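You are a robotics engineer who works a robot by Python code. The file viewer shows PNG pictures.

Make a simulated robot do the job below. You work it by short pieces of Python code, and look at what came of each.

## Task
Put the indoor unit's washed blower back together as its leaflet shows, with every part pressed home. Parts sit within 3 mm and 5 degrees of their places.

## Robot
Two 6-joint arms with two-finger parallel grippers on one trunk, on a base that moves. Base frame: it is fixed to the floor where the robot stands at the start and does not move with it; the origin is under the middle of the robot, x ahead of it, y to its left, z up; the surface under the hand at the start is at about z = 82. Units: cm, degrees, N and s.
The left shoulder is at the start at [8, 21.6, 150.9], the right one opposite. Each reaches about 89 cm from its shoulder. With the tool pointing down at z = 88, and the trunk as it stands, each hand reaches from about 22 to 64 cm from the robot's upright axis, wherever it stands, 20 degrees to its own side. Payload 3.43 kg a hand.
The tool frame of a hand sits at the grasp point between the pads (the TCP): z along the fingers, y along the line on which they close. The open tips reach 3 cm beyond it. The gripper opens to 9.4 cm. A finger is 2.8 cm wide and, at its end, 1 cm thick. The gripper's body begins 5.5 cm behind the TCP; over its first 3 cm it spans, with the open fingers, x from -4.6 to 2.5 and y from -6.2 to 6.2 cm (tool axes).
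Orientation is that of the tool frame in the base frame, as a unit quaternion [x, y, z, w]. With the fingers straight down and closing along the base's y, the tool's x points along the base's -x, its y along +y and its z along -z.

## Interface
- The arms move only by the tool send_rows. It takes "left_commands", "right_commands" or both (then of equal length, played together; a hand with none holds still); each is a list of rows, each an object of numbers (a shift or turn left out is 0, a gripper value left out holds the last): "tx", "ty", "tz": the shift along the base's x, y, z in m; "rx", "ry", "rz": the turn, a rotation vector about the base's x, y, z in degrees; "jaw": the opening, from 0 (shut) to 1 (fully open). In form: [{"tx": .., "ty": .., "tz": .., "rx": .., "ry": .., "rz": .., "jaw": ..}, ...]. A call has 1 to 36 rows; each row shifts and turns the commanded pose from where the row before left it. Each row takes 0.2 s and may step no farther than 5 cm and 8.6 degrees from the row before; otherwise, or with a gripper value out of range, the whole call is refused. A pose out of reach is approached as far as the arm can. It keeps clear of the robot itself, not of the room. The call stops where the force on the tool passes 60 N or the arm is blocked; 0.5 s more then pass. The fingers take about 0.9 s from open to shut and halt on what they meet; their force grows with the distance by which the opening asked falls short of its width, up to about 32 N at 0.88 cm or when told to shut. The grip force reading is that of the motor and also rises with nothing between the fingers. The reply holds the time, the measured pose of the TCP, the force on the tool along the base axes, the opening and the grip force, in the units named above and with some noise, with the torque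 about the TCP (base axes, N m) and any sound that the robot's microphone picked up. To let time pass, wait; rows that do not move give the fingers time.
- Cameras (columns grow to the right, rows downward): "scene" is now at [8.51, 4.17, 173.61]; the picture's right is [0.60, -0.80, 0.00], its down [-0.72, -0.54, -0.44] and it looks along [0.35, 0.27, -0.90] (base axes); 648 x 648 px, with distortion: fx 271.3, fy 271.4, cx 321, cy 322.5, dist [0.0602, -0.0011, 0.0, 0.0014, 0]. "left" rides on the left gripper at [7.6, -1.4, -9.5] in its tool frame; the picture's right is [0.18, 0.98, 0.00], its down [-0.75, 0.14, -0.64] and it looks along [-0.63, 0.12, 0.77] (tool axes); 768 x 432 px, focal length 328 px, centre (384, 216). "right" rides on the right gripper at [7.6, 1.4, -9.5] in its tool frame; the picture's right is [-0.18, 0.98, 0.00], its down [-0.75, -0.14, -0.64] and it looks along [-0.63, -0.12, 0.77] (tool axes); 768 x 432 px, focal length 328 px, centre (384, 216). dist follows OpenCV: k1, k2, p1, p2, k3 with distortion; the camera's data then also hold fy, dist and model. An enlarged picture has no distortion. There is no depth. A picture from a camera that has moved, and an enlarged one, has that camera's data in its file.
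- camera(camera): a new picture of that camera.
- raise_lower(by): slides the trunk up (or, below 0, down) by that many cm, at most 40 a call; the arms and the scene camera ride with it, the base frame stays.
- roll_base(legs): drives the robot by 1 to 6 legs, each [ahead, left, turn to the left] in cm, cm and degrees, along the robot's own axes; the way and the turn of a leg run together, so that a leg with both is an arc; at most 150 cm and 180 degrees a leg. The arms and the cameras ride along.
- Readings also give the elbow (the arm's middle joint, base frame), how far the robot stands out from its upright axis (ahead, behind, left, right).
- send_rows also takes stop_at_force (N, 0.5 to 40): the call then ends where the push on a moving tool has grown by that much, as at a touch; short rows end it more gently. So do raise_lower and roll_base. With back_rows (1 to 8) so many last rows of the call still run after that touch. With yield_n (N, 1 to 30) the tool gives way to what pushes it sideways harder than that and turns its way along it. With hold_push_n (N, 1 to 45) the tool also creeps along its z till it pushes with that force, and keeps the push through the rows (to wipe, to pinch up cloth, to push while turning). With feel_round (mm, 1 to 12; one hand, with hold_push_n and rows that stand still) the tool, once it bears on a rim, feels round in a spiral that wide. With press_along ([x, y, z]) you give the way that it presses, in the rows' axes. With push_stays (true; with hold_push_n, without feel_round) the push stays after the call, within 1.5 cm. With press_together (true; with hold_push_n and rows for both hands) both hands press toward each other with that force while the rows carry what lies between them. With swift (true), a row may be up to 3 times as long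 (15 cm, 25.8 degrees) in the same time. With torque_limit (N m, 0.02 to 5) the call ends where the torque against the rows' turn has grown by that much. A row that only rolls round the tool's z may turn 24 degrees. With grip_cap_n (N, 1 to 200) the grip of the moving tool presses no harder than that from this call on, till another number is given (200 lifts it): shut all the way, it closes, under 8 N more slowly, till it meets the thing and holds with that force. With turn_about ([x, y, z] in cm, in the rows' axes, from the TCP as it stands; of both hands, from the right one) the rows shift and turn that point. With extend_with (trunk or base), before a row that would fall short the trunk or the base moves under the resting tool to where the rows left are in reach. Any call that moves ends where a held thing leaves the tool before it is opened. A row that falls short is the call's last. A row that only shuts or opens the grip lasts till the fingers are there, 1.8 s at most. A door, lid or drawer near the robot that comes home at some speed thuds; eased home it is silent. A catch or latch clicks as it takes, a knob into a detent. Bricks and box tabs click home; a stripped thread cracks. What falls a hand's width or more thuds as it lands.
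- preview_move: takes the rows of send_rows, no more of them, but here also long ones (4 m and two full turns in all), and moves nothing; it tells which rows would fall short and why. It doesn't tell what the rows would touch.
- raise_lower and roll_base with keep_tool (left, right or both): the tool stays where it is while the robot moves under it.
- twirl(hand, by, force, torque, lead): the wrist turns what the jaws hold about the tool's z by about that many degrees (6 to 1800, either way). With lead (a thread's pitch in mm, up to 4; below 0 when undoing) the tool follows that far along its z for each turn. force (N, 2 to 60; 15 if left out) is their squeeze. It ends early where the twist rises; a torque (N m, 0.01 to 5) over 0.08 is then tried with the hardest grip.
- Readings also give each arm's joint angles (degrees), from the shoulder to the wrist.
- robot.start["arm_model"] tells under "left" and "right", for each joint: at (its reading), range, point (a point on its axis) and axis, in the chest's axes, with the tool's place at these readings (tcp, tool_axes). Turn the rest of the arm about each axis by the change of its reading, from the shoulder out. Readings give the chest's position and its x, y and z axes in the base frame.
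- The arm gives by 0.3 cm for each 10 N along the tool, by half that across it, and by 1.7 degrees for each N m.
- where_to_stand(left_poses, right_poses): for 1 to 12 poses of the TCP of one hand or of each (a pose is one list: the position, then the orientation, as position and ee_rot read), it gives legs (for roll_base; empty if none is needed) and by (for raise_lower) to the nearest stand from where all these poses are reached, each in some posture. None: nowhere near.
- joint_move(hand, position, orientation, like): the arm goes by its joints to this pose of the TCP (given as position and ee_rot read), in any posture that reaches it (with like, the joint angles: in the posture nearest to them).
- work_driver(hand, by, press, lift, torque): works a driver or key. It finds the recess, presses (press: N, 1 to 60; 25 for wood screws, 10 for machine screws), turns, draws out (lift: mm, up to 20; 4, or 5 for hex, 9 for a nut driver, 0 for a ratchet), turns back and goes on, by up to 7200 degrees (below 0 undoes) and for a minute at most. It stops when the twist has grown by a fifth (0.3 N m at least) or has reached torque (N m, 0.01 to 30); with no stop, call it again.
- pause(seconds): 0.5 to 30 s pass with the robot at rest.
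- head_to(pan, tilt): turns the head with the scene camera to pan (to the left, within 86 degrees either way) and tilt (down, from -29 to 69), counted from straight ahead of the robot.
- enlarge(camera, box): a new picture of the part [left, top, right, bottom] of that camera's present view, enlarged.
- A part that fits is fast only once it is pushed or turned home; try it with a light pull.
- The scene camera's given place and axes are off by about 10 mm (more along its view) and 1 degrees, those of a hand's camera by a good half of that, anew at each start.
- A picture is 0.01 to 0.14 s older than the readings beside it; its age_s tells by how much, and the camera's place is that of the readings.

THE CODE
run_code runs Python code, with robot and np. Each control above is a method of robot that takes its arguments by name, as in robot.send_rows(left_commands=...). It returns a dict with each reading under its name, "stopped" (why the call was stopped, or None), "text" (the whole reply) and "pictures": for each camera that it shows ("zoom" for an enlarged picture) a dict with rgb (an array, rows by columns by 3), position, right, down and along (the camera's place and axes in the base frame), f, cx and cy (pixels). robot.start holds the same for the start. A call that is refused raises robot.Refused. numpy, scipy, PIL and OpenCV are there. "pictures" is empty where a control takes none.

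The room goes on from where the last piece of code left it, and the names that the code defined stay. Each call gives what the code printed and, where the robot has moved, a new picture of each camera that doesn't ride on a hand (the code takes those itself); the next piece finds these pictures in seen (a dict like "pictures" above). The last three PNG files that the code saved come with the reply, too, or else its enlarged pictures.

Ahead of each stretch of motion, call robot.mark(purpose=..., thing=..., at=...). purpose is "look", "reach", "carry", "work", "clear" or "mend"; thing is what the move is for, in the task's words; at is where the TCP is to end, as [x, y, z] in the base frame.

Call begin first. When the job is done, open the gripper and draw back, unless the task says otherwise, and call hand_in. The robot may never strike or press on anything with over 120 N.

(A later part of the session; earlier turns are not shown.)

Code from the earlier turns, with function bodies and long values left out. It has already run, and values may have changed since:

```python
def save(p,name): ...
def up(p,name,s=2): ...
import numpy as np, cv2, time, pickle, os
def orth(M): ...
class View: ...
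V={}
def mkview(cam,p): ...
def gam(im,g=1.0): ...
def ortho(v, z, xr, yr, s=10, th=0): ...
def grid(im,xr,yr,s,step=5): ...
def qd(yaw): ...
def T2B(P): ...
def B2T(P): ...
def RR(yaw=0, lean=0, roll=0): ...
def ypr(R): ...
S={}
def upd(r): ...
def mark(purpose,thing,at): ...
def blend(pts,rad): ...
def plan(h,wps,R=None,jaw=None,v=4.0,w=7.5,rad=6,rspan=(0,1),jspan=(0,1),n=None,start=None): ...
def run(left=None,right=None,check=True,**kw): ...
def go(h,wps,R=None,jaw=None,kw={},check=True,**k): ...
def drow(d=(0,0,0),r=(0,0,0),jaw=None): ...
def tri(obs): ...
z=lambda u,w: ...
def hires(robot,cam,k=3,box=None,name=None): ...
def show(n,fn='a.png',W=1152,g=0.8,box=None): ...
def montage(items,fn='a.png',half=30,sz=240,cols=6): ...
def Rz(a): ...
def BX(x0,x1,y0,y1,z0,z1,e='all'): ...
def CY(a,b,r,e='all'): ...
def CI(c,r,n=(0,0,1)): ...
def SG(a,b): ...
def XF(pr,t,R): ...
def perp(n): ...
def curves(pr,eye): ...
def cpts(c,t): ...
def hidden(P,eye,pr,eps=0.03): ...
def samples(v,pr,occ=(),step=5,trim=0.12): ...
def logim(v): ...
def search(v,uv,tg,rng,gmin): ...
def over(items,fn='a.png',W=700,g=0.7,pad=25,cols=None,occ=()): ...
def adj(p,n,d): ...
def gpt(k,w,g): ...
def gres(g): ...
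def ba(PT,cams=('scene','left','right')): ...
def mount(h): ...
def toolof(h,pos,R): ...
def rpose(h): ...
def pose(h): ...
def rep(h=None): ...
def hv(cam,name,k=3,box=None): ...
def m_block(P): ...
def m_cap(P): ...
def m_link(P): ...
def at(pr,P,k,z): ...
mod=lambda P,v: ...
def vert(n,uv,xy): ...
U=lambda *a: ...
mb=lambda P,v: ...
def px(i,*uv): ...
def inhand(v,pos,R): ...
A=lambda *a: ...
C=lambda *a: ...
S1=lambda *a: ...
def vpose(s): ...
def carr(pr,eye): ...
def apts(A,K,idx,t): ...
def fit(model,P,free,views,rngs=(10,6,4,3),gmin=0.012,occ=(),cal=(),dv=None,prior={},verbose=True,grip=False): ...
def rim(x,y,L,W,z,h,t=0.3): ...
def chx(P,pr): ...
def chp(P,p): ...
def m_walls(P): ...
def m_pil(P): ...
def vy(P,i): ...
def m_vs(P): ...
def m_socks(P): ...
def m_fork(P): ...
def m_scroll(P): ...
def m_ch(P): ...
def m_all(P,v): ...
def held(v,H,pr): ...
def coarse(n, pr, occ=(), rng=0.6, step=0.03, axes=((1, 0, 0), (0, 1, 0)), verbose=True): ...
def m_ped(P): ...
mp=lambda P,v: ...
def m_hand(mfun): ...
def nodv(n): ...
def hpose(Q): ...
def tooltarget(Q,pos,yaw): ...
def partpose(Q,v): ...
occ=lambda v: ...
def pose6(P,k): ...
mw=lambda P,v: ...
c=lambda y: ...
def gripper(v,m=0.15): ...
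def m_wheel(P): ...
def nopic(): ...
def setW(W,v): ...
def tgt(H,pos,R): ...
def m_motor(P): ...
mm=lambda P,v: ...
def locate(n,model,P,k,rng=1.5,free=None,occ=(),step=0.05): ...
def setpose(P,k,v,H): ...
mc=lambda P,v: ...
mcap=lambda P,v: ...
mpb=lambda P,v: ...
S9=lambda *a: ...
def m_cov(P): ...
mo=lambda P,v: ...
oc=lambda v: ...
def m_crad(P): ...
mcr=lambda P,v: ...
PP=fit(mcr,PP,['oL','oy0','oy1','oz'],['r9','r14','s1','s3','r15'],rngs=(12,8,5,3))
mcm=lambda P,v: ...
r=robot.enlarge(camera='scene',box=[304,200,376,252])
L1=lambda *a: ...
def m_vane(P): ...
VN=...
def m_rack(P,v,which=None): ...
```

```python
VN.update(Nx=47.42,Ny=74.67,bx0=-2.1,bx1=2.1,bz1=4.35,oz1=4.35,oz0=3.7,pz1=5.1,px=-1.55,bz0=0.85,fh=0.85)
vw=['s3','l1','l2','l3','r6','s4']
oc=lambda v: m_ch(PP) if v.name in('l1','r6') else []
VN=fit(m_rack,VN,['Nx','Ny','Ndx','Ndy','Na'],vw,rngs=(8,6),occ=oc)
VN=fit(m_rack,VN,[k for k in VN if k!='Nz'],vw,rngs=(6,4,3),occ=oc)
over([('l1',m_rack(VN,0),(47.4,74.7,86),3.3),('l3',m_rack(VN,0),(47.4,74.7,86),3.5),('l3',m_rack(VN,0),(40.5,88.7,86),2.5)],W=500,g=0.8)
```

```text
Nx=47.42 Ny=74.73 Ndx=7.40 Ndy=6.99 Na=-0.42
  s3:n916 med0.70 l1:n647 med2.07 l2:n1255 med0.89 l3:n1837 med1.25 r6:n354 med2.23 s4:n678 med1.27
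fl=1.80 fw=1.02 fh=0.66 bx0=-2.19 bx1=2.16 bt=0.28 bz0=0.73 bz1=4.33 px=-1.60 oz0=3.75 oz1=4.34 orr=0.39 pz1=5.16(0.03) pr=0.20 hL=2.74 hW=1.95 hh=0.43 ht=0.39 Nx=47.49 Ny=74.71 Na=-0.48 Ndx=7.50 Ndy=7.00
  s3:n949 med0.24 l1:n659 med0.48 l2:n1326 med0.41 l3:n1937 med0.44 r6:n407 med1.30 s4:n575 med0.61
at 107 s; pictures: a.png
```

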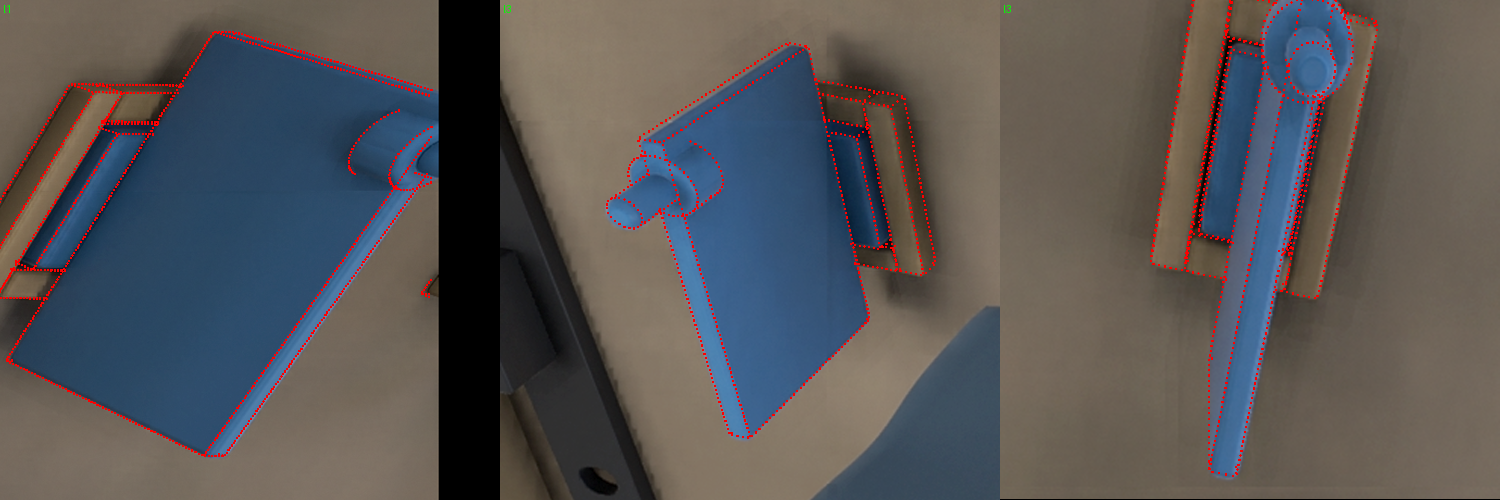

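```python
VN.update(fh=0.7,bz0=0.7,bx0=-2.19,bx1=2.17)
def vanepos(i,j): p,R=pose6(VN,'N'); return np.array(p)+R@[-i*VN['Ndx'],j*VN['Ndy'],0]
mv=lambda P,v: XF(m_vane(P),*pose6(P,'U'))
def vane_P(i,j):
    p=vanepos(i,j); return {**VN,'Ux':p[0],'Uy':p[1],'Uz':p[2],'Ua':VN['Na'],'Upa':0,'Ura':0}
GV=np.array([0.42,0,5.0])
mark('clear','motor cover',(51,7.7,99))
r=run(right=[drow(jaw=7.0),drow()],check=False)
pr=pose('right')[0]; g=vanepos(0,2)+GV
mark('reach','vane',g)
Rr=plan('right',[(pr[0],pr[1],98.6),(51.95,-6.5,98),(51.95,-6.5,93)],RR(89.5),2.4,v=3,w=8.2,rad=[2,4],rspan=(0.15,1),jspan=(0.3,1))
Ll=plan('left',[g+[0,0,7],g],RR(-0.45),2.0,v=3,rad=3.5,jspan=(0,0.6))
r=run(left=Ll,right=Rr)
hv('left','v1',3,[256,20,512,290]); U=vane_P(0,2); U1=locate('v1',mv,U,'U',rng=0.6,step=0.03); print(V['v1'].tool[0]-[U1['Ux'],U1['Uy'],U1['Uz']])
over([('v1',mv(U1,0))],W=500,g=0.8,pad=100)
```

```text
right p [51.21  7.55 94.3 ] ypr [-0.16 -0.15 -0.33] F [-0.2 -0.3 -0.7] M [-0.04 -0.   -0.01] w 7.05 gf 0.1
t 107.8 stopped None []
left p [48.   88.91 88.14] ypr [-0.16 -0.    0.  ] F [ 0.3 -0.2 -0.2] M [0.02 0.02 0.01] w 2.05 gf 0.1
right p [51.95 -6.46 93.15] ypr [89.54  0.16 -0.01] F [-0.  -0.1  0.1] M [0.01 0.03 0.  ] w 2.35 gf 0.0
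t 112.1 stopped None []
v1 tool [47.94 88.81 87.92] [-0.13 -0.08 -0.05] tries 1
coarse v1 [-0.06 -0.06 -0.  ] peak/median 2.07
Ux=47.54 Uy=88.66 Ua=-0.20(0.14)
  v1:n394 med0.38
[0.393 0.152 4.898]
at 112 s; pictures: scene, a.png
```

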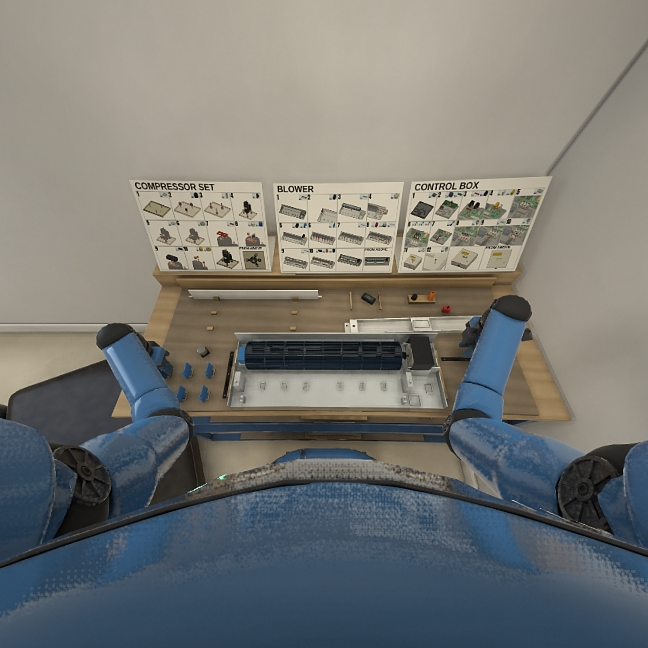

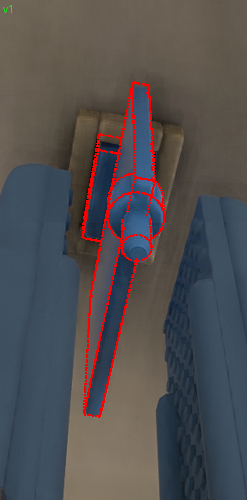

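```python
def sockpos(P,i): return chp(P,(P['vx'],vy(P,i),P['zf']))
def vane_grip(U1,vname):
    off=np.array([U1['Ux'],U1['Uy'],U1['Uz']])+GV-V[vname].tool[0]; off[2]=0
    if abs(off[0])<0.15: off[0]=0
    rows=([drow(off)] if np.abs(off).max()>0.06 else [])+[drow(jaw=0),drow()]
    run(left=rows,check=False)
    hv('left','vg',3,[256,20,512,290]); U2=locate('vg',mv,U1,'U',rng=0.3,step=0.03)
    H=inhand(V['vg'],*pose6(U2,'U')); print('in hand',H[0].round(2)); return U2,H
def vane_carry(H,i):
    pt,Rt=tgt(H,sockpos(PP,i),Rz(PP['Ca'])); p=V['vg'].tool[0]
    mark('carry','vane',pt)
    go('left',[(p[0],p[1],97.6),(pt[0],pt[1],97.6),pt+[0,0,1.15]],Rt,v=4.6,rad=[6.5,5])
U2,HV=vane_grip(U1,'v1')
assert 0.1<S['left_width']<0.5
vane_carry(HV,-3)
hv('left','vh',3); v=V['vh']
U3=setpose(U2,'U',v,HV); U3=fit(mv,U3,['Ux','Uy','Ua','Upa','Ura'],['vh'],rngs=(5,3))
ms=lambda P,v: chx(P,m_vs(P)+m_pil(P)+m_socks(P)+m_fork(P))
over([('vh',mv(U3,0)+ms(PP,0),(42.5,17,84),8.5)],W=1000,g=1.0)
```

```text
left p [48.06 88.63 88.05] ypr [-0.62 -0.1   0.12] F [-0.5 -0.5  0. ] M [-0.01  0.02  0.01] w 0.2 gf 31.8
t 113.0 stopped None []
vg tool [47.93 88.66 87.89] [-0.52 -0.06 -0.01] tries 1
coarse vg [-0. -0. -0.] peak/median 1.86
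Ux=47.53 Uy=88.67 Ua=0.66(0.45)
  vg:n198 med0.52
in hand [0.4  0.02 4.87]
left p [42.93 18.36 89.69] ypr [-1.43 -0.13 -0.22] F [-0.2 -0.3 -1. ] M [-0.02  0.01 -0.01] w 0.19 gf 32.2
t 117.7 stopped None []
vh tool [43.04 18.24 89.58] [-1.54  0.   -0.33] tries 1
pred [42.64 18.24 84.71] [-0.36 -0.06 -0.31]
Ux=42.69 Uy=18.24 Ua=-0.47(0.52) Upa=-0.33(0.20) Ura=-0.41(0.14)
  vh:n200 med0.52
at 118 s; pictures: scene, a.png
```

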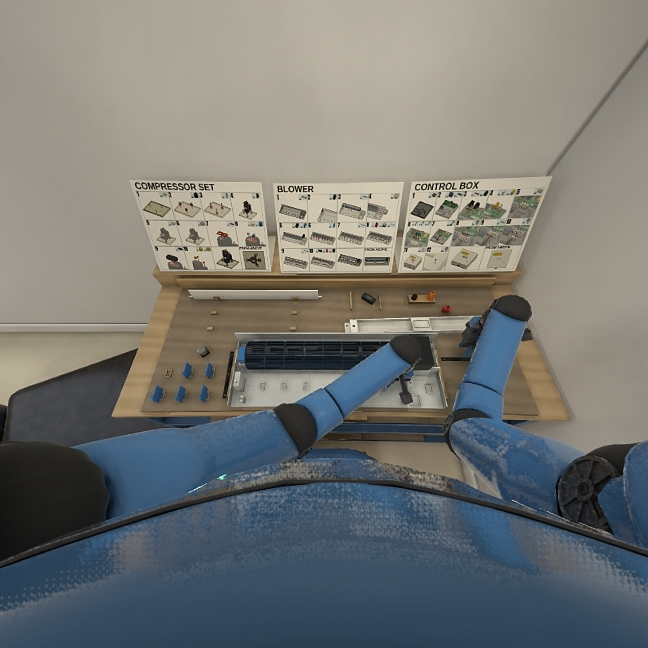

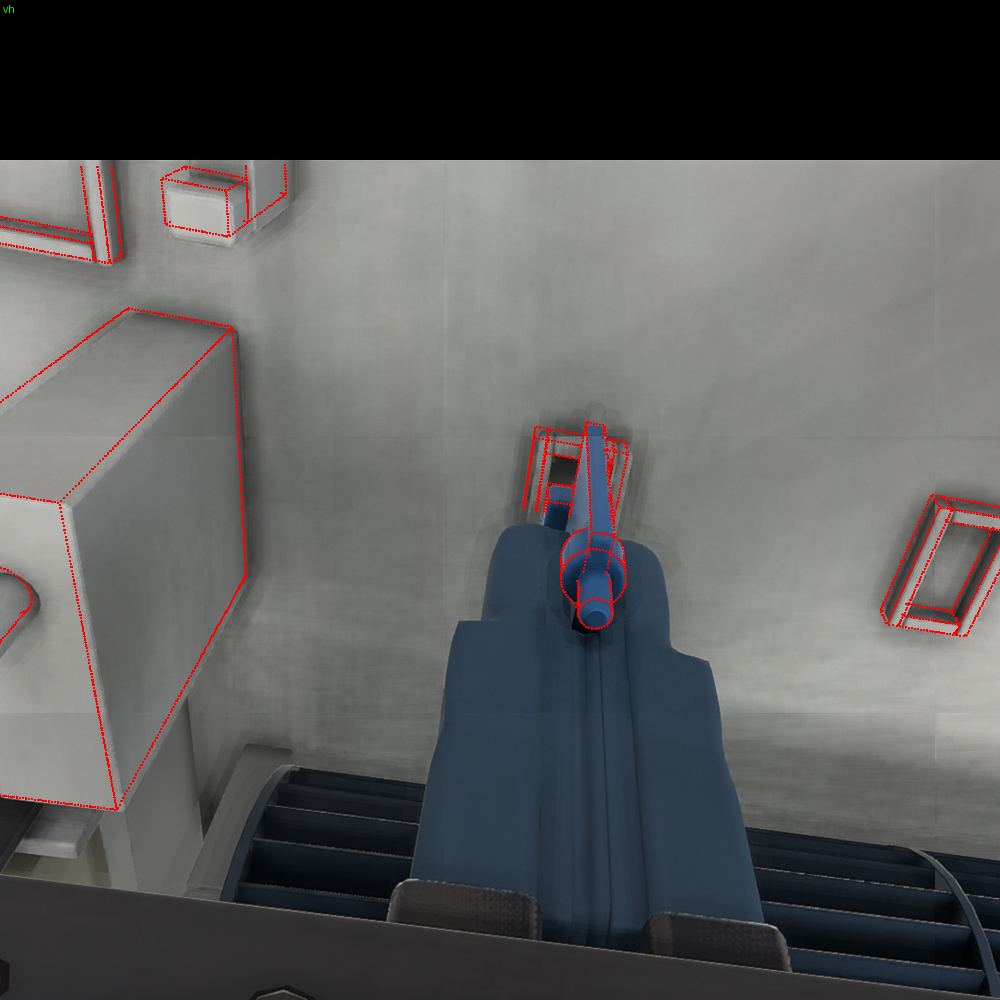

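```python
V['vh0']=V['vh']; V['vh0'].name='vh0'
Q2=locate('vh0',ms,PP,'C',rng=0.3,free=['Cx','Cy','Cz'],occ=mv(U3,0),step=0.03)
v=V['vh0']; v.dv=np.r_[[PP[k]-Q2[k] for k in('Cx','Cy','Cz')],0,0,0]
oc=lambda v: mv(U3,0) if v.name=='vh0' else []
PP=fit(ms,PP,['vx','vyc','vL','vW','vh','rt','tx','ty','tL','th','wx','wy','wL','wW','fx','fyL','fyR','fL','fW','fz','fG','fz2','nx','nh','nr'],['vh0','s9','s1','l0','l4','r23','r1','r6'],rngs=(6,4,3),occ=oc,dv=(0.1,0.1))
v.dv=None
Q2=fit(ms,Q2|{k:PP[k] for k in PP if k not in('Cx','Cy','Cz')},['Cx','Cy'],['vh0'],rngs=(4,3),occ=mv(U3,0)); print(sockpos(Q2,-3),U3['Ux'],U3['Uy'],U3['Uz'])
over([('vh0',mv(U3,0)+ms(Q2,0),(42.2,18.2,84),1.8),('vh0',mv(U3,0)+ms(Q2,0),(42.6,25.2,84),1.8),('vh0',ms(Q2,0),(39,12,85),2.5)],W=480,g=1.0)
```

```text
coarse vh0 [0.03 0.06 0.  ] peak/median 1.63
Cx=-0.02 Cy=0.04 Cz=-0.05
  vh0:n1917 med1.16
vx=42.74 vyc=37.71 vL=2.35 vW=1.56 vh=0.39 rt=0.23 tx=38.42 ty=9.20 tL=3.36 th=0.54 wx=42.21 wy=4.20 wL=2.95 wW=1.96 fx=38.03 fyL=62.43(0.04) fyR=12.99 fL=1.77 fW=0.74 fz=85.68 fG=0.75 fz2=86.50(0.03) nx=42.03 nh=1.02 nr=0.29
  vh0 n1972 med0.49 [-0.06 -0.09  0.03  0.03  0.07  0.05]
  s9 n1416 med0.23 [-0.01 -0.05 -0.01  0.02  0.   -0.01]
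  s1 n713 med0.22 [-0.    0.01 -0.02  0.02  0.01 -0.02]
  l0 n874 med0.24 [ 0.03 -0.   -0.06  0.06 -0.05 -0.04]
  l4 n300 med0.96 [ 0.03  0.02 -0.05  0.01 -0.04 -0.04]
  r23 n979 med0.56 [ 0.   -0.01 -0.    0.07 -0.03 -0.01]
  r1 n322 med0.22 [-0.03  0.   -0.    0.    0.01 -0.  ]
  r6 n494 med0.52 [-0.02  0.06  0.01  0.02  0.04  0.06]
Cx=-0.01 Cy=0.07
  vh0:n1972 med0.70
[42.61  18.292 83.391] 42.68603441955605 18.24439738083792 84.71026036636545
at 118 s; pictures: a.png
```

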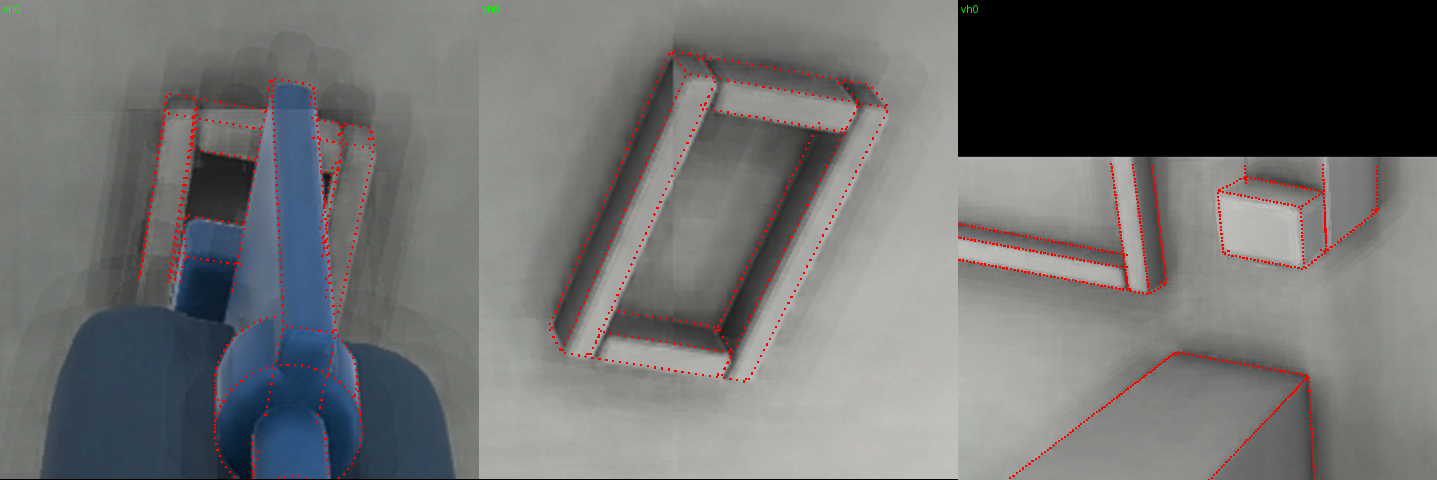

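```python
def press(h,thing,n=20,feel=2):
    p=rpose(h)[0]; mark('work',thing,p-[0,0,0.7])
    r=run(**{h:[drow()]*3},hold_push_n=n,feel_round=feel,check=False); print('sank %.2f'%(p[2]-rpose(h)[0][2])); return 'snap' in r['text'].split('heard')[-1] and 'heard' in r['text']
run(left=[drow((-0.06,0.05,-0.6),(0,0,1.0))],check=False)
ok=press('left','vane'); print(ok)
```

```text
left p [43.06 18.33 88.98] ypr [-0.73 -0.13 -0.22] F [-0.5 -0.2  0.3] M [-0.01  0.01  0.03] w 0.19 gf 31.8
t 118.3 stopped None []
left p [42.91 18.36 88.41] ypr [-0.5  -0.1   0.12] F [-2.   2.7  1. ] M [0.   0.   0.06] w 0.19 gf 31.6
t 120.5 stopped stopped in row 3 (left hand): it sank and bears again, or is held from two sides; the commanded pose is now the measured one ['the left tool went since the first touch: [-0.02, 0.02, -0.07]', 'heard: snap', 'stopped in row 3 (left hand): it sank and bears again, or is held from two sides; the commanded pose is now the measured one']
sank 0.57
True
at 120 s; pictures: scene
```

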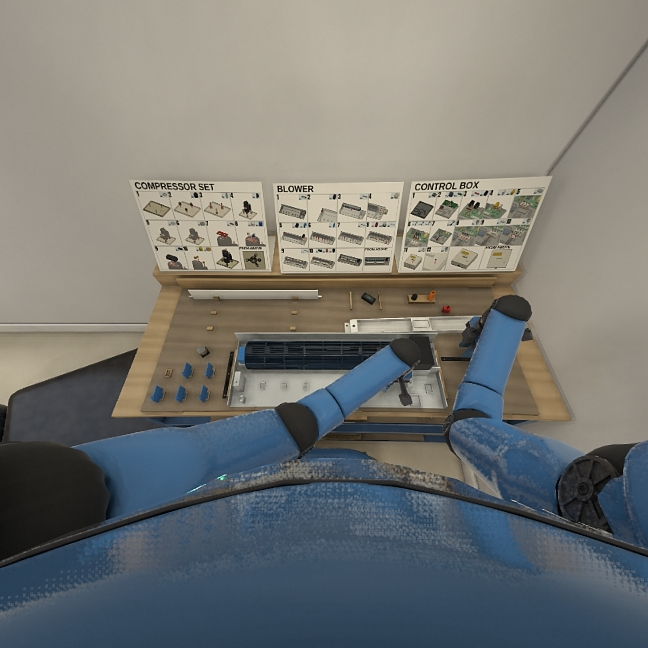

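```python
def vane_reach(i,j):
    p=rpose('left')[0]; mark('clear','vane',p+[0,0,6]); run(left=[drow(jaw=2.0)],check=False)
    p=pose('left')[0]; g=vanepos(i,j)+GV; mark('reach','vane',g)
    go('left',[(p[0],p[1],96.0),(g[0],g[1],96.0),g],RR(-0.45),v=4.8,rad=[3.5,3.5])
    hv('left','v1',3,[256,20,512,290]); U1=locate('v1',mv,vane_P(i,j),'U',rng=0.7,step=0.03)
    off=V['v1'].tool[0]-[U1['Ux'],U1['Uy'],U1['Uz']]-GV; print('off',off.round(2)); assert np.abs(off).max()<0.45
    return U1
def vane_grip(U1,vname):
    off=np.array([U1['Ux'],U1['Uy'],U1['Uz']])+GV-V[vname].tool[0]; off[2]=0
    if abs(off[0])<0.15: off[0]=0
    run(left=([drow(off)] if np.abs(off).max()>0.08 else [])+[drow(jaw=0),drow()],check=False)
    assert 0.1<S['left_width']<0.4
    hv('left','vg',3,[256,20,512,290]); U1=dict(U1); U1['Ua']=ypr(V['vg'].tool[1])[0]
    U2=locate('vg',mv,U1,'U',rng=0.3,step=0.03,free=['Ux','Uy'])
    H=inhand(V['vg'],*pose6(U2,'U')); print('in hand',H[0].round(2)); return U2,H
placed=[-3]
def vane_place(U2,H,i):
    pt,Rt=tgt(H,sockpos(PP,i),Rz(PP['Ca'])); p=V['vg'].tool[0]
    mark('carry','vane',pt)
    go('left',[(p[0],p[1],97.6),(pt[0],pt[1],97.6),pt+[0,0,1.1]],Rt,v=4.8,rad=[4.0,4.0] if (p[1]<78 or i>=2) else [6,5])
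    hv('left','vh',3,[100,0,700,290]); v=V['vh']
    U3=setpose(U2,'U',v,H); U3=fit(mv,U3,['Ux','Uy'],['vh'],rngs=(5,3))
    oc=mv(U3,0)+sum([XF(m_vane(VN),sockpos(PP,k),np.eye(3)) for k in placed],[])
    Q2=locate('vh',ms,PP,'C',rng=0.4,free=['Cx','Cy'],occ=oc,step=0.03)
    d=sockpos(Q2,i)-[U3['Ux'],U3['Uy'],U3['Uz']]; print('to go',d.round(2))
    over([('vh',mv(U3,0)+ms(Q2,0),sockpos(Q2,i)+[0,0,1],2.2)],W=300,g=1.0)
    assert np.abs(d[:2]).max()<0.4
    if np.abs(d[:2]).max()>0.05: run(left=[drow((d[0],d[1],min(0,d[2]+0.65)))],check=False)
    ok=press('left','vane'); assert ok; placed.append(i)
U1=vane_reach(1,2); U2,HV=vane_grip(U1,'v1'); vane_place(U2,HV,-2)
```

```text
left p [43.02 18.32 88.41] ypr [-0.5  -0.11  0.01] F [ 0.1 -0.1  0.2] M [ 0.01 -0.   -0.01] w 2.0 gf 0.1
t 121.4 stopped None []
left p [40.35 88.89 88.16] ypr [-0.5  -0.23  0.02] F [-0.9  0.8 -0.1] M [ 0.01 -0.   -0.04] w 2.0 gf 0.1
t 125.7 stopped None []
v1 tool [40.5  88.71 87.92] [-0.63 -0.25  0.11] tries 1
coarse v1 [ 0.11 -0.04  0.  ] peak/median 2.06
Ux=40.20 Uy=88.74 Ua=-0.34(0.14)
  v1:n391 med0.58
off [-0.11 -0.03 -0.1 ]
left p [40.37 88.9  88.13] ypr [-0.5  -0.23  0.02] F [-0.8 -0.3  0. ] M [-0.01  0.01  0.01] w 0.18 gf 31.6
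t 126.6 stopped None []
vg tool [40.52 88.72 87.89] [-0.64 -0.25  0.12] tries 1
coarse vg [-0.   -0.03 -0.  ] peak/median 1.94
Ux=40.20 Uy=88.72
  vg:n197 med0.46
in hand [ 0.3  -0.02  4.87]
left p [42.76 25.46 89.58] ypr [-0.16 -0.1   0.12] F [-0.4  0.3 -0.6] M [0.   0.02 0.01] w 0.17 gf 31.7
t 130.9 stopped None []
vh tool [42.83 25.41 89.52] [-0.09 -0.16  0.08] tries 1
pred [42.52 25.4  84.65] [-0.09 -0.09 -0.04]
Ux=42.54 Uy=25.40
  vh:n194 med0.61
coarse vh [0.11 0.14 0.  ] peak/median 1.59
Cx=0.04 Cy=0.15
  vh:n690 med0.92
to go [ 0.17 -0.02 -1.21]
left p [42.85 25.36 88.89] ypr [-0.16 -0.1   0.12] F [-0.   0.9 -0.6] M [0.   0.02 0.  ] w 0.17 gf 31.6
t 131.5 stopped None []
left p [42.84 25.47 88.51] ypr [-0.16 -0.22  0.13] F [-3.9  1.4  1.3] M [-0.04 -0.01  0.03] w 0.17 gf 31.9
t 133.4 stopped stopped in row 3 (left hand): it sank and bears again, or is held from two sides; the commanded pose is now the measured one ['the left tool went since the first touch: [-0.03, 0.03, -0.06]', 'heard: snap', 'stopped in row 3 (left hand): it sank and bears again, or is held from two sides; the commanded pose is now the measured one']
sank 0.38
at 133 s; pictures: scene, a.png
```

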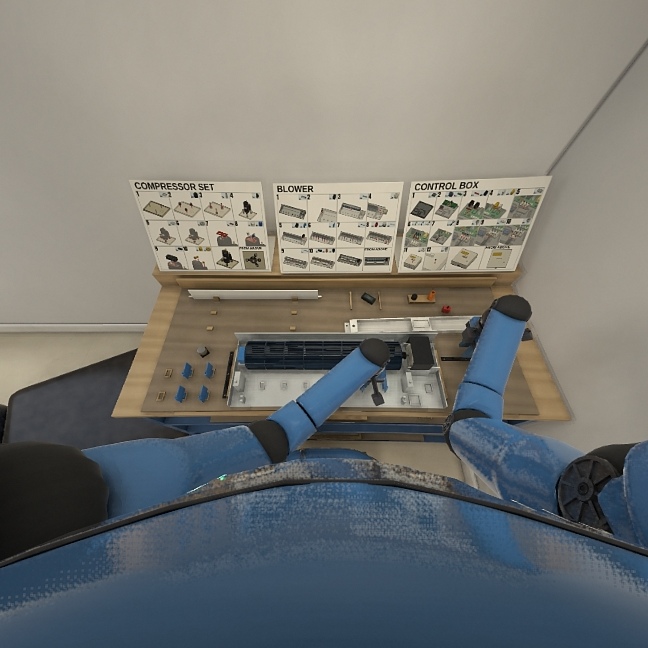

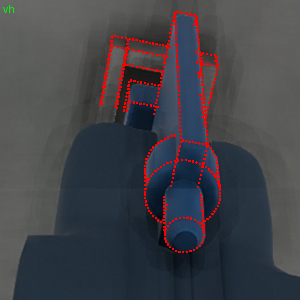

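```python
U1=vane_reach(0,1); U2,HV=vane_grip(U1,'v1'); vane_place(U2,HV,-1)
```

```text
left p [43.1  25.24 88.38] ypr [-0.16 -0.22  0.13] F [ 0.1 -0.   0.3] M [ 0.03  0.03 -0.01] w 1.98 gf 0.0
t 134.2 stopped None []
left p [47.9  81.77 88.13] ypr [-0.16 -0.22  0.13] F [-0.5  0.6 -0.8] M [ 0.02 -0.    0.05] w 1.98 gf 0.1
t 138.1 stopped None []
v1 tool [47.91 81.65 88.03] [-0.15 -0.17  0.09] tries 1
coarse v1 [ 0.05 -0.07  0.  ] peak/median 2.08
Ux=47.60 Uy=81.66 Ua=-0.31(0.14)
  v1:n385 med0.44
off [-0.11 -0.01  0.01]
left p [47.92 81.76 88.11] ypr [-0.16 -0.22  0.13] F [-0.1 -0.4  1.1] M [-0.03 -0.01  0.  ] w 0.2 gf 32.1
t 138.8 stopped None []
vg tool [47.93 81.64 88.02] [-0.17 -0.17  0.08] tries 1
coarse vg [ 0.06 -0.    0.  ] peak/median 1.94
Ux=47.66 Uy=81.65
  vg:n188 med0.52
in hand [ 0.25 -0.    5.  ]
left p [42.69 32.43 89.71] ypr [-0.5  -0.23  0.02] F [ 1.  -0.1 -0.2] M [ 0.   -0.03 -0.02] w 0.19 gf 31.8
t 142.5 stopped None []
vh tool [42.78 32.29 89.7 ] [-0.67 -0.22  0.19] tries 1
pred [42.51 32.31 84.7 ] [-0.67  0.05  0.11]
Ux=42.52 Uy=32.31
  vh:n189 med0.64
coarse vh [0.14 0.14 0.  ] peak/median 1.45
Cx=0.07 Cy=0.12
  vh:n583 med0.99
to go [ 0.27  0.05 -1.26]
left p [43.22 32.39 89.  ] ypr [-0.62 -0.23  0.02] F [ 0.3 -0.3 -0.7] M [ 0.01 -0.    0.03] w 0.19 gf 32.0
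t 143.0 stopped None []
left p [43.11 32.34 88.45] ypr [-0.5  -0.11  0.01] F [-1.6  0.6  1.4] M [-0.04 -0.02 -0.01] w 0.19 gf 31.8
t 145.2 stopped stopped in row 3 (left hand): it sank and bears again, or is held from two sides; the commanded pose is now the measured one ['the left tool went since the first touch: [-0.04, -0.04, -0.07]', 'heard: snap', 'stopped in row 3 (left hand): it sank and bears again, or is held from two sides; the commanded pose is now the measured one']
sank 0.55
at 145 s; pictures: scene, a.png
```

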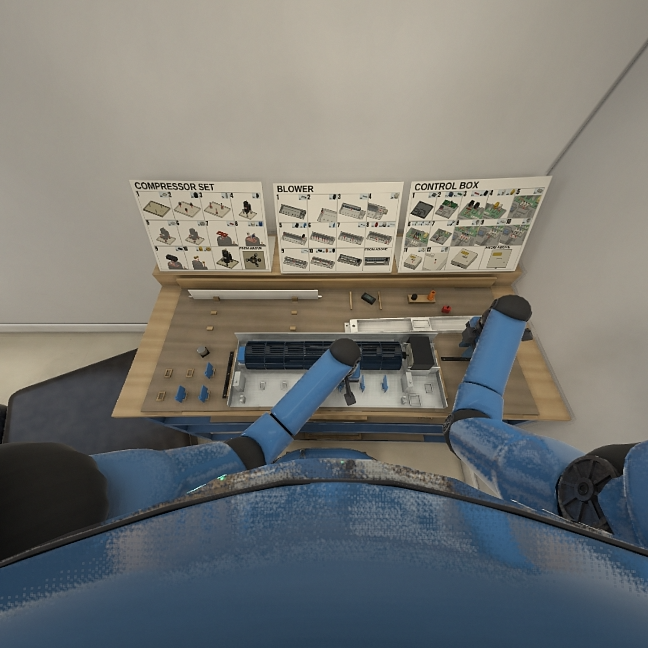

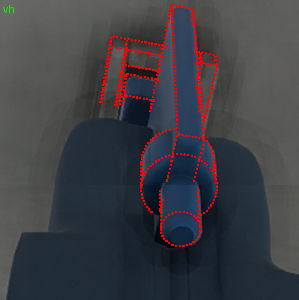

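```python
GV=np.array([0.52,0,5.0])
U1=vane_reach(1,1); U2,HV=vane_grip(U1,'v1'); vane_place(U2,HV,1)
```

```text
left p [43.13 32.35 88.41] ypr [-0.5  -0.11  0.01] F [-0.3 -0.3 -0.4] M [0.02 0.03 0.02] w 2.0 gf 0.0
t 145.9 stopped None []
left p [40.43 81.79 88.13] ypr [-0.5  -0.12 -0.1 ] F [-0.4  0.4 -0.5] M [ 0.01 -0.03 -0.01] w 2.0 gf 0.0
t 149.6 stopped None []
v1 tool [40.42 81.7  88.02] [-0.68 -0.04 -0.01] tries 1
coarse v1 [0.02 0.02 0.  ] peak/median 2.00
Ux=40.06 Uy=81.79 Ua=-0.37(0.14)
  v1:n391 med0.43
off [-0.16 -0.09  0.  ]
left p [40.6  81.86 88.18] ypr [-0.5  -0.11  0.01] F [-0.9  0.6  0.5] M [-0.01  0.    0.01] w 0.17 gf 32.3
t 150.7 stopped None []
vg tool [40.67 81.76 88.04] [-0.7  -0.04  0.06] tries 1
coarse vg [ 0.03 -0.03  0.  ] peak/median 1.84
Ux=40.10 Uy=81.76
  vg:n200 med0.96
in hand [ 0.57 -0.02  5.02]
left p [43.38 43.38 89.73] ypr [-0.62  0.1  -0.12] F [-0.  -0.2 -0.3] M [ 0.01 -0.    0.01] w 0.17 gf 31.9
t 153.9 stopped None []
vh tool [43.31 43.37 89.62] [-0.54 -0.07 -0.08] tries 1
pred [42.74 43.35 84.6 ] [-0.54  0.03 -0.14]
Ux=42.75 Uy=43.36
  vh:n208 med0.77
coarse vh [0.05 0.14 0.  ] peak/median 1.60
Cx=-0.03 Cy=0.12
  vh:n821 med0.56
to go [ 0.03  0.   -1.16]
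left p [43.36 43.35 88.52] ypr [-0.16 -0.32  0.26] F [-1.9  1.6  1.3] M [ 0.03 -0.01 -0.04] w 0.17 gf 31.8
t 156.4 stopped stopped in row 3 (left hand): it sank and bears again, or is held from two sides; the commanded pose is now the measured one ['the left tool went since the first touch: [0.0, 0.02, -0.07]', 'heard: snap', 'stopped in row 3 (left hand): it sank and bears again, or is held from two sides; the commanded pose is now the measured one']
sank 1.21
at 156 s; pictures: scene, a.png
```

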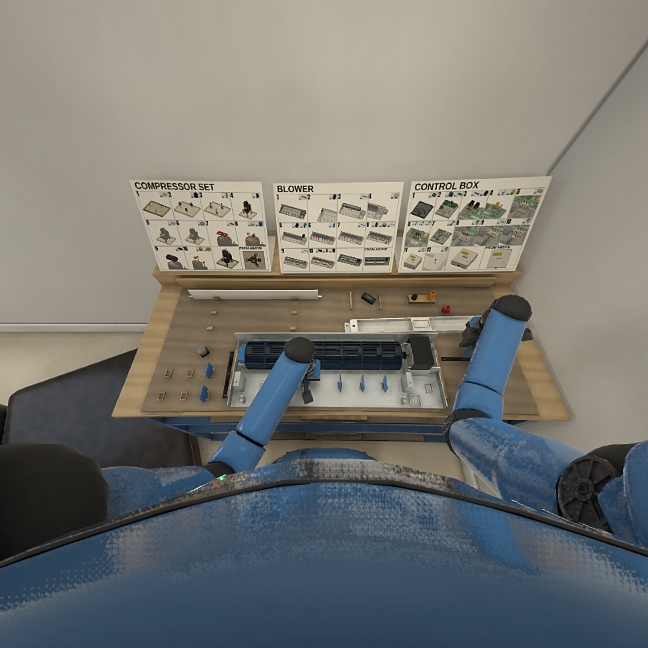

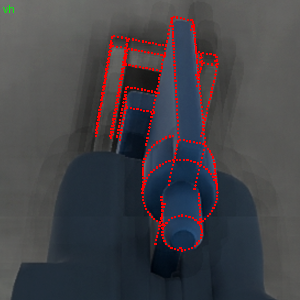

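```python
PP['Cy']+=0.05
U1=vane_reach(0,0); U2,HV=vane_grip(U1,'v1'); vane_place(U2,HV,2)
```

```text
left p [43.53 43.44 88.46] ypr [-0.16 -0.32  0.26] F [0.8 0.  0.4] M [-0.01 -0.01  0.01] w 1.96 gf 0.1
t 157.2 stopped None ['heard: pop']
left p [47.85 74.82 88.08] ypr [-0.27 -0.25 -0.21] F [ 0.4  0.3 -0.5] M [-0.02 -0.03  0.  ] w 1.96 gf 0.1
t 160.1 stopped None []
v1 tool [48.01 74.82 88.03] [-0.27 -0.12 -0.2 ] tries 1
coarse v1 [0.08 0.02 0.  ] peak/median 2.16
Ux=47.58 Uy=74.75 Ua=-0.34(0.14)
  v1:n389 med0.43
off [-0.09  0.08  0.01]
left p [47.87 74.82 88.04] ypr [-0.27 -0.25 -0.21] F [0.3 0.1 0.4] M [ 0.02  0.01 -0.01] w 0.16 gf 31.9
t 161.0 stopped None []
vg tool [48.03 74.82 87.99] [-0.27 -0.13 -0.18] tries 1
coarse vg [0.06 0.09 0.  ] peak/median 1.84
Ux=47.61 Uy=74.82
  vg:n197 med0.87
in hand [0.41 0.01 4.97]
left p [43.13 50.36 89.6 ] ypr [-0.27 -0.25 -0.21] F [ 0.3  0.9 -0.4] M [-0.02  0.01  0.  ] w 0.15 gf 32.0
t 163.6 stopped None []
vh tool [43.18 50.31 89.42] [-0.14 -0.23 -0.22] tries 1
pred [42.75 50.31 84.46] [-0.14  0.11 -0.04]
Ux=42.77 Uy=50.31
  vh:n202 med0.77
coarse vh [0.08 0.02 0.  ] peak/median 1.56
Cx=0.01 Cy=0.07
  vh:n869 med1.12
to go [ 0.11  0.02 -1.02]
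left p [43.27 50.34 89.23] ypr [-0.27 -0.25 -0.21] F [0.3 0.3 0.1] M [-0.01  0.01  0.01] w 0.15 gf 31.8
t 164.1 stopped None []
left p [43.28 50.43 88.49] ypr [-0.16 -0.11  0.01] F [-1.4  0.5  0.9] M [-0.02  0.04  0.  ] w 0.15 gf 32.1
t 166.6 stopped stopped in row 3 (left hand): it sank and bears again, or is held from two sides; the commanded pose is now the measured one ['the left tool went since the first touch: [0.03, 0.03, -0.07]', 'heard: snap', 'stopped in row 3 (left hand): it sank and bears again, or is held from two sides; the commanded pose is now the measured one']
sank 0.74
at 167 s; pictures: scene, a.png
```

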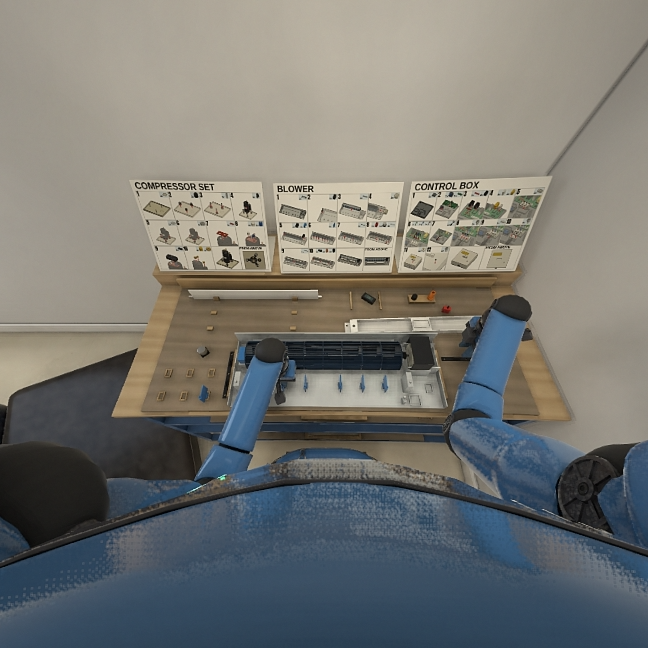

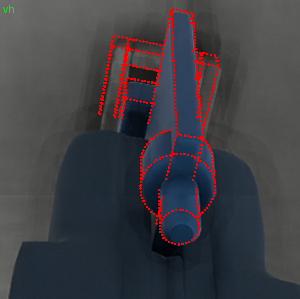

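```python
SOUNDS=[]
_upd0=upd
def upd(r):
    for l in r['text'].split('\n'):
        if l.startswith('heard'): SOUNDS.append((r['time'],l))
    return _upd0(r)
p=rpose('left')[0]; mark('clear','vane',p+[0,0,4]); run(left=[drow((0,0,-0.06),jaw=2.0),drow()],check=False)
s=sockpos(PP,1); g=s+[0.35,1.45,4.33+3.0]; p=pose('left')[0]
mark('mend','vane',g)
go('left',[(p[0],p[1],92.6),(g[0],g[1],92.6),g+[0,0,0.6]],RR(-0.45),v=2.5,rad=[1.2,0.8])
hv('left','vm',3,[100,0,700,290]); U=vane_P(0,0); U.update(Ux=s[0],Uy=s[1],Uz=s[2]); U=fit(mv,U,['Ux','Uy','Ua','Upa','Ura'],['vm'],rngs=(10,6,3)); print(s, V['vm'].tool[0]-[U['Ux'],U['Uy'],U['Uz']])
over([('vm',mv(U,0)+ms(PP,0),s+[0,3,3],6)],W=600,g=1.0)
```

```text
left p [43.44 50.23 88.27] ypr [-0.16 -0.11  0.01] F [ 0.5  0.6 -0.8] M [0.03 0.01 0.01] w 1.97 gf 0.2
t 167.3 stopped None []
left p [42.96 44.8  91.59] ypr [-0.16 -0.11  0.01] F [0.  0.6 1.4] M [0.   0.01 0.02] w 1.97 gf 0.2
t 169.2 stopped None []
vm tool [43.01 44.75 91.28] [-0.22 -0.25  0.17] tries 1
Ux=42.88 Uy=43.35 Ua=-0.53(0.35) Upa=-1.12(0.22) Ura=0.20(0.15)
  vm:n228 med0.56
[42.735 43.284 83.44 ] [0.129 1.406 7.841]
at 169 s; pictures: scene, a.png
```

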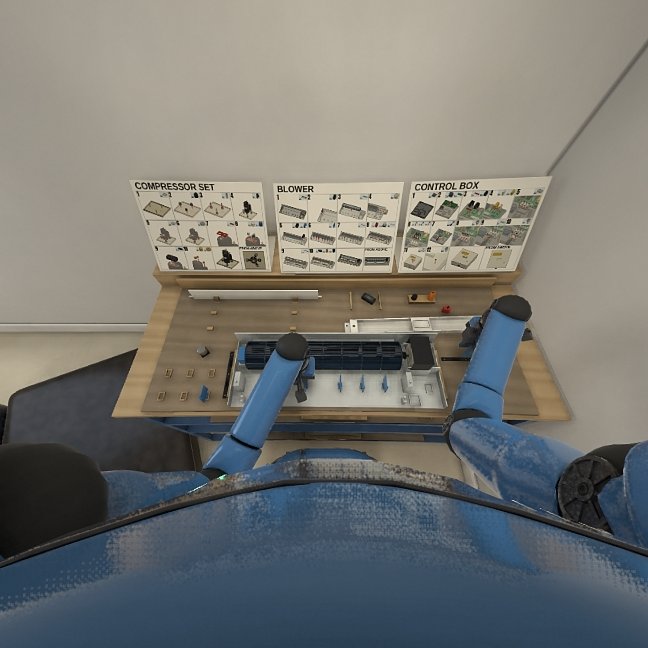

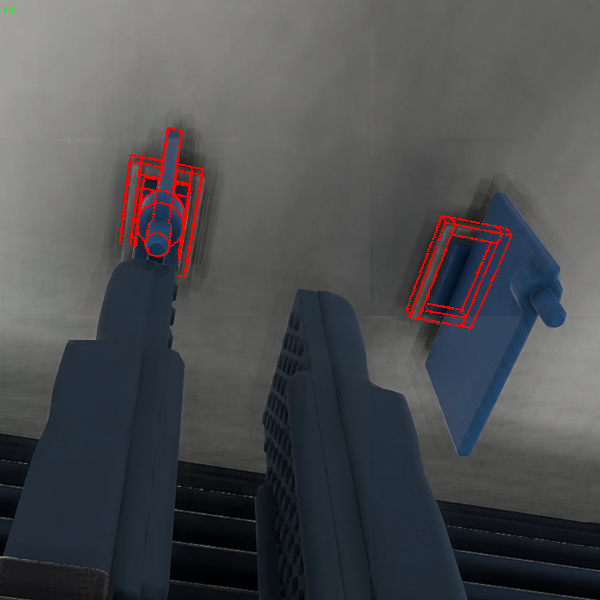

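```python
r=run(left=[drow((0.12,0,-0.4))]+[drow()]*6,hold_push_n=18,check=False); print(pose('left')[0],SOUNDS)
```

```text
left p [42.93 44.76 90.99] ypr [-0.27 -0.15 -0.33] F [-4.5  2.2 18.1] M [-0.2   0.13 -0.08] w 1.96 gf 0.0
t 170.7 stopped None ['heard: snap']
[43.045 44.702 90.82 ] [(170.7, 'heard: snap')]
at 171 s; pictures: scene
```

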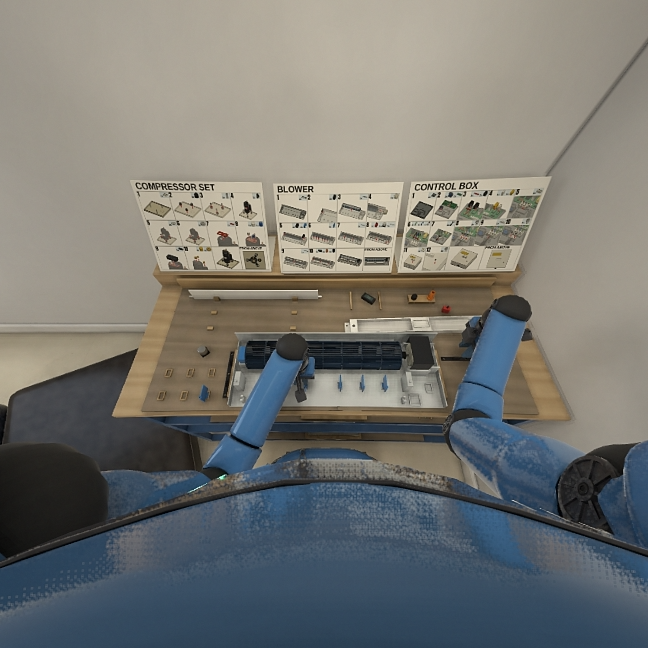

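```python
def cmdpose(h):
    p,R=pose(h); F=B2T(S[h+'_force']); return p-F*np.array([0.03,0.03,0.042]),R
def vane_reach(i,j,release=True):
    if release:
        p=rpose('left')[0]; mark('clear','vane',p+[0,0,6]); run(left=[drow((0,0,-0.06),jaw=2.0),drow()],check=False)
    st=cmdpose('left') if not release else pose('left'); p=st[0]; g=vanepos(i,j)+GV; mark('reach','vane',g)
    go('left',[(p[0],p[1],96.0),(g[0],g[1],96.0),g],RR(-0.45),v=4.8,rad=[2.5,3.5],start=st)
    hv('left','v1',3,[256,20,512,290]); U1=locate('v1',mv,vane_P(i,j),'U',rng=0.7,step=0.03)
    off=V['v1'].tool[0]-[U1['Ux'],U1['Uy'],U1['Uz']]-GV; print('off',off.round(2)); assert np.abs(off).max()<0.45
    return U1
U1=vane_reach(1,0,False); print(SOUNDS); U2,HV=vane_grip(U1,'v1'); vane_place(U2,HV,3); print(SOUNDS)
```

```text
left p [40.53 74.84 88.18] ypr [-0.62  0.25  0.21] F [0.3 0.7 0.1] M [ 0.01 -0.01  0.  ] w 1.96 gf 0.1
t 173.7 stopped None []
v1 tool [40.32 74.83 88.11] [-0.75  0.28  0.27] tries 1
coarse v1 [ 0.02 -0.01  0.  ] peak/median 2.13
Ux=40.00 Uy=74.76 Ua=-0.49(0.14)
  v1:n387 med0.39
off [-0.2   0.07  0.09]
[(170.7, 'heard: snap')]
left p [40.6  74.79 88.15] ypr [-0.62  0.36  0.2 ] F [ 0.1 -0.7  0.1] M [-0.01  0.04  0.02] w 0.19 gf 32.1
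t 174.7 stopped None []
vg tool [40.63 74.78 88.01] [-0.62  0.28  0.16] tries 1
coarse vg [0.03 0.03 0.  ] peak/median 1.87
Ux=40.03 Uy=74.78
  vg:n206 med0.65
in hand [ 0.62 -0.02  4.99]
left p [43.46 57.39 89.71] ypr [-0.62  0.25  0.21] F [-0.4 -0.1 -0.1] M [-0.01 -0.01  0.02] w 0.19 gf 32.2
t 177.1 stopped None []
vh tool [43.5  57.3  89.46] [-0.56  0.12  0.21] tries 1
pred [42.89 57.31 84.47] [-0.56  0.16  0.05]
Ux=42.90 Uy=57.30
  vh:n208 med0.54
coarse vh [0.14 0.05 0.  ] peak/median 1.82
Cx=0.05 Cy=0.10
  vh:n873 med1.07
to go [ 0.07  0.06 -1.03]
left p [43.59 57.42 89.45] ypr [-0.62  0.36  0.2 ] F [-0.3 -0.6 -0.2] M [ 0.    0.01 -0.02] w 0.19 gf 32.5
t 177.6 stopped None []
left p [43.4  57.4  88.61] ypr [-0.62  0.12  0.1 ] F [-3.  -1.9  1.1] M [-0.12  0.01  0.02] w 0.19 gf 32.6
t 179.7 stopped stopped in row 3 (left hand): it sank and bears again, or is held from two sides; the commanded pose is now the measured one ['the left tool went since the first touch: [-0.03, 0.01, 0.02]', 'heard: snap', 'stopped in row 3 (left hand): it sank and bears again, or is held from two sides; the commanded pose is now the measured one']
sank 0.84
[(170.7, 'heard: snap'), (179.7, 'heard: snap')]
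at 180 s; pictures: scene, a.png
```

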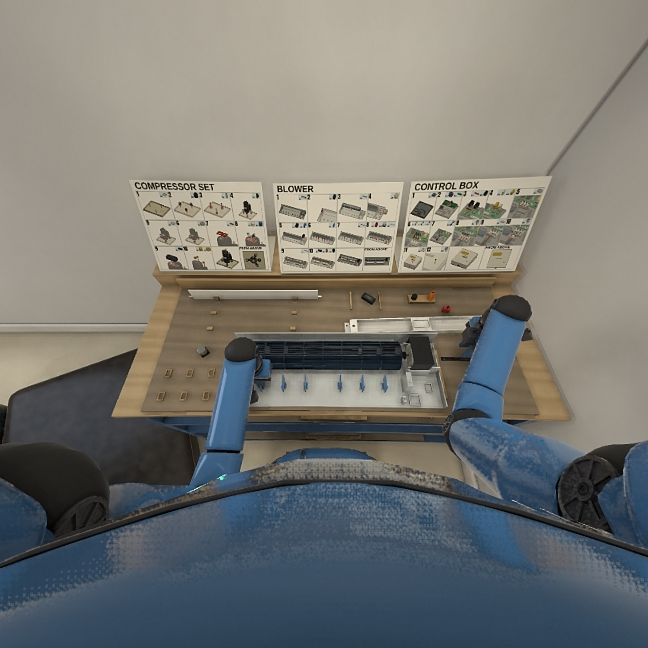

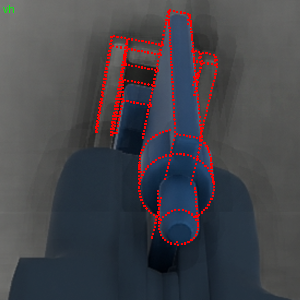

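```python
mst=lambda P,v: chx(P,[BX(P['zx0'],P['zx1'],P['zy0'],P['zy1'],P['zb'],P['zz'])])+at(m_link(P),P,'j',P['zb'])
print(V['s3'].hit(A((620,600),(568,922)),83.8))
ST={**PP,'zx0':39.3,'zx1':55.2,'zy0':66.9,'zy1':68.1,'zz':83.8}
ST=fit(mst,ST,['zx0','zx1','zy1','zz'],['l3','r6','s3','l2','r8'],rngs=(14,8,4),occ=chx(PP,m_walls(PP)))
ST=fit(mst,ST,['zx0','zx1','zy0','zy1','zz','jx','jy','ja','kT','kh','kt','kl','kR','kW'],['l3','r6','s3','l2'],rngs=(5,3),occ=chx(PP,m_walls(PP)))
over([('r6',mst(ST,0),(52,68.3,83.5),4),('l3',mst(ST,0),(52,68.3,83.5),4)],W=500,g=0.7,occ=chx(PP,m_walls(PP)))
```

```text
[[55.526 68.156 83.8  ]
 [39.573 68.108 83.8  ]]
zx0=39.29(0.11) zx1=55.41 zy1=68.03 zz=83.98
  l3:n801 med0.74 r6:n578 med0.61 s3:n316 med0.13 l2:n624 med0.61 r8:n606 med0.58
zx0=39.30(0.11) zx1=55.36 zy0=66.84 zy1=68.03 zz=83.98 jx=47.07 jy=69.14 ja=90.90(0.07) kT=0.41 kh=1.57 kt=0.39 kl=1.95 kR=0.30 kW=1.17
  l3:n786 med0.72 r6:n574 med0.32 s3:n316 med0.15 l2:n606 med0.53
at 180 s; pictures: a.png
```

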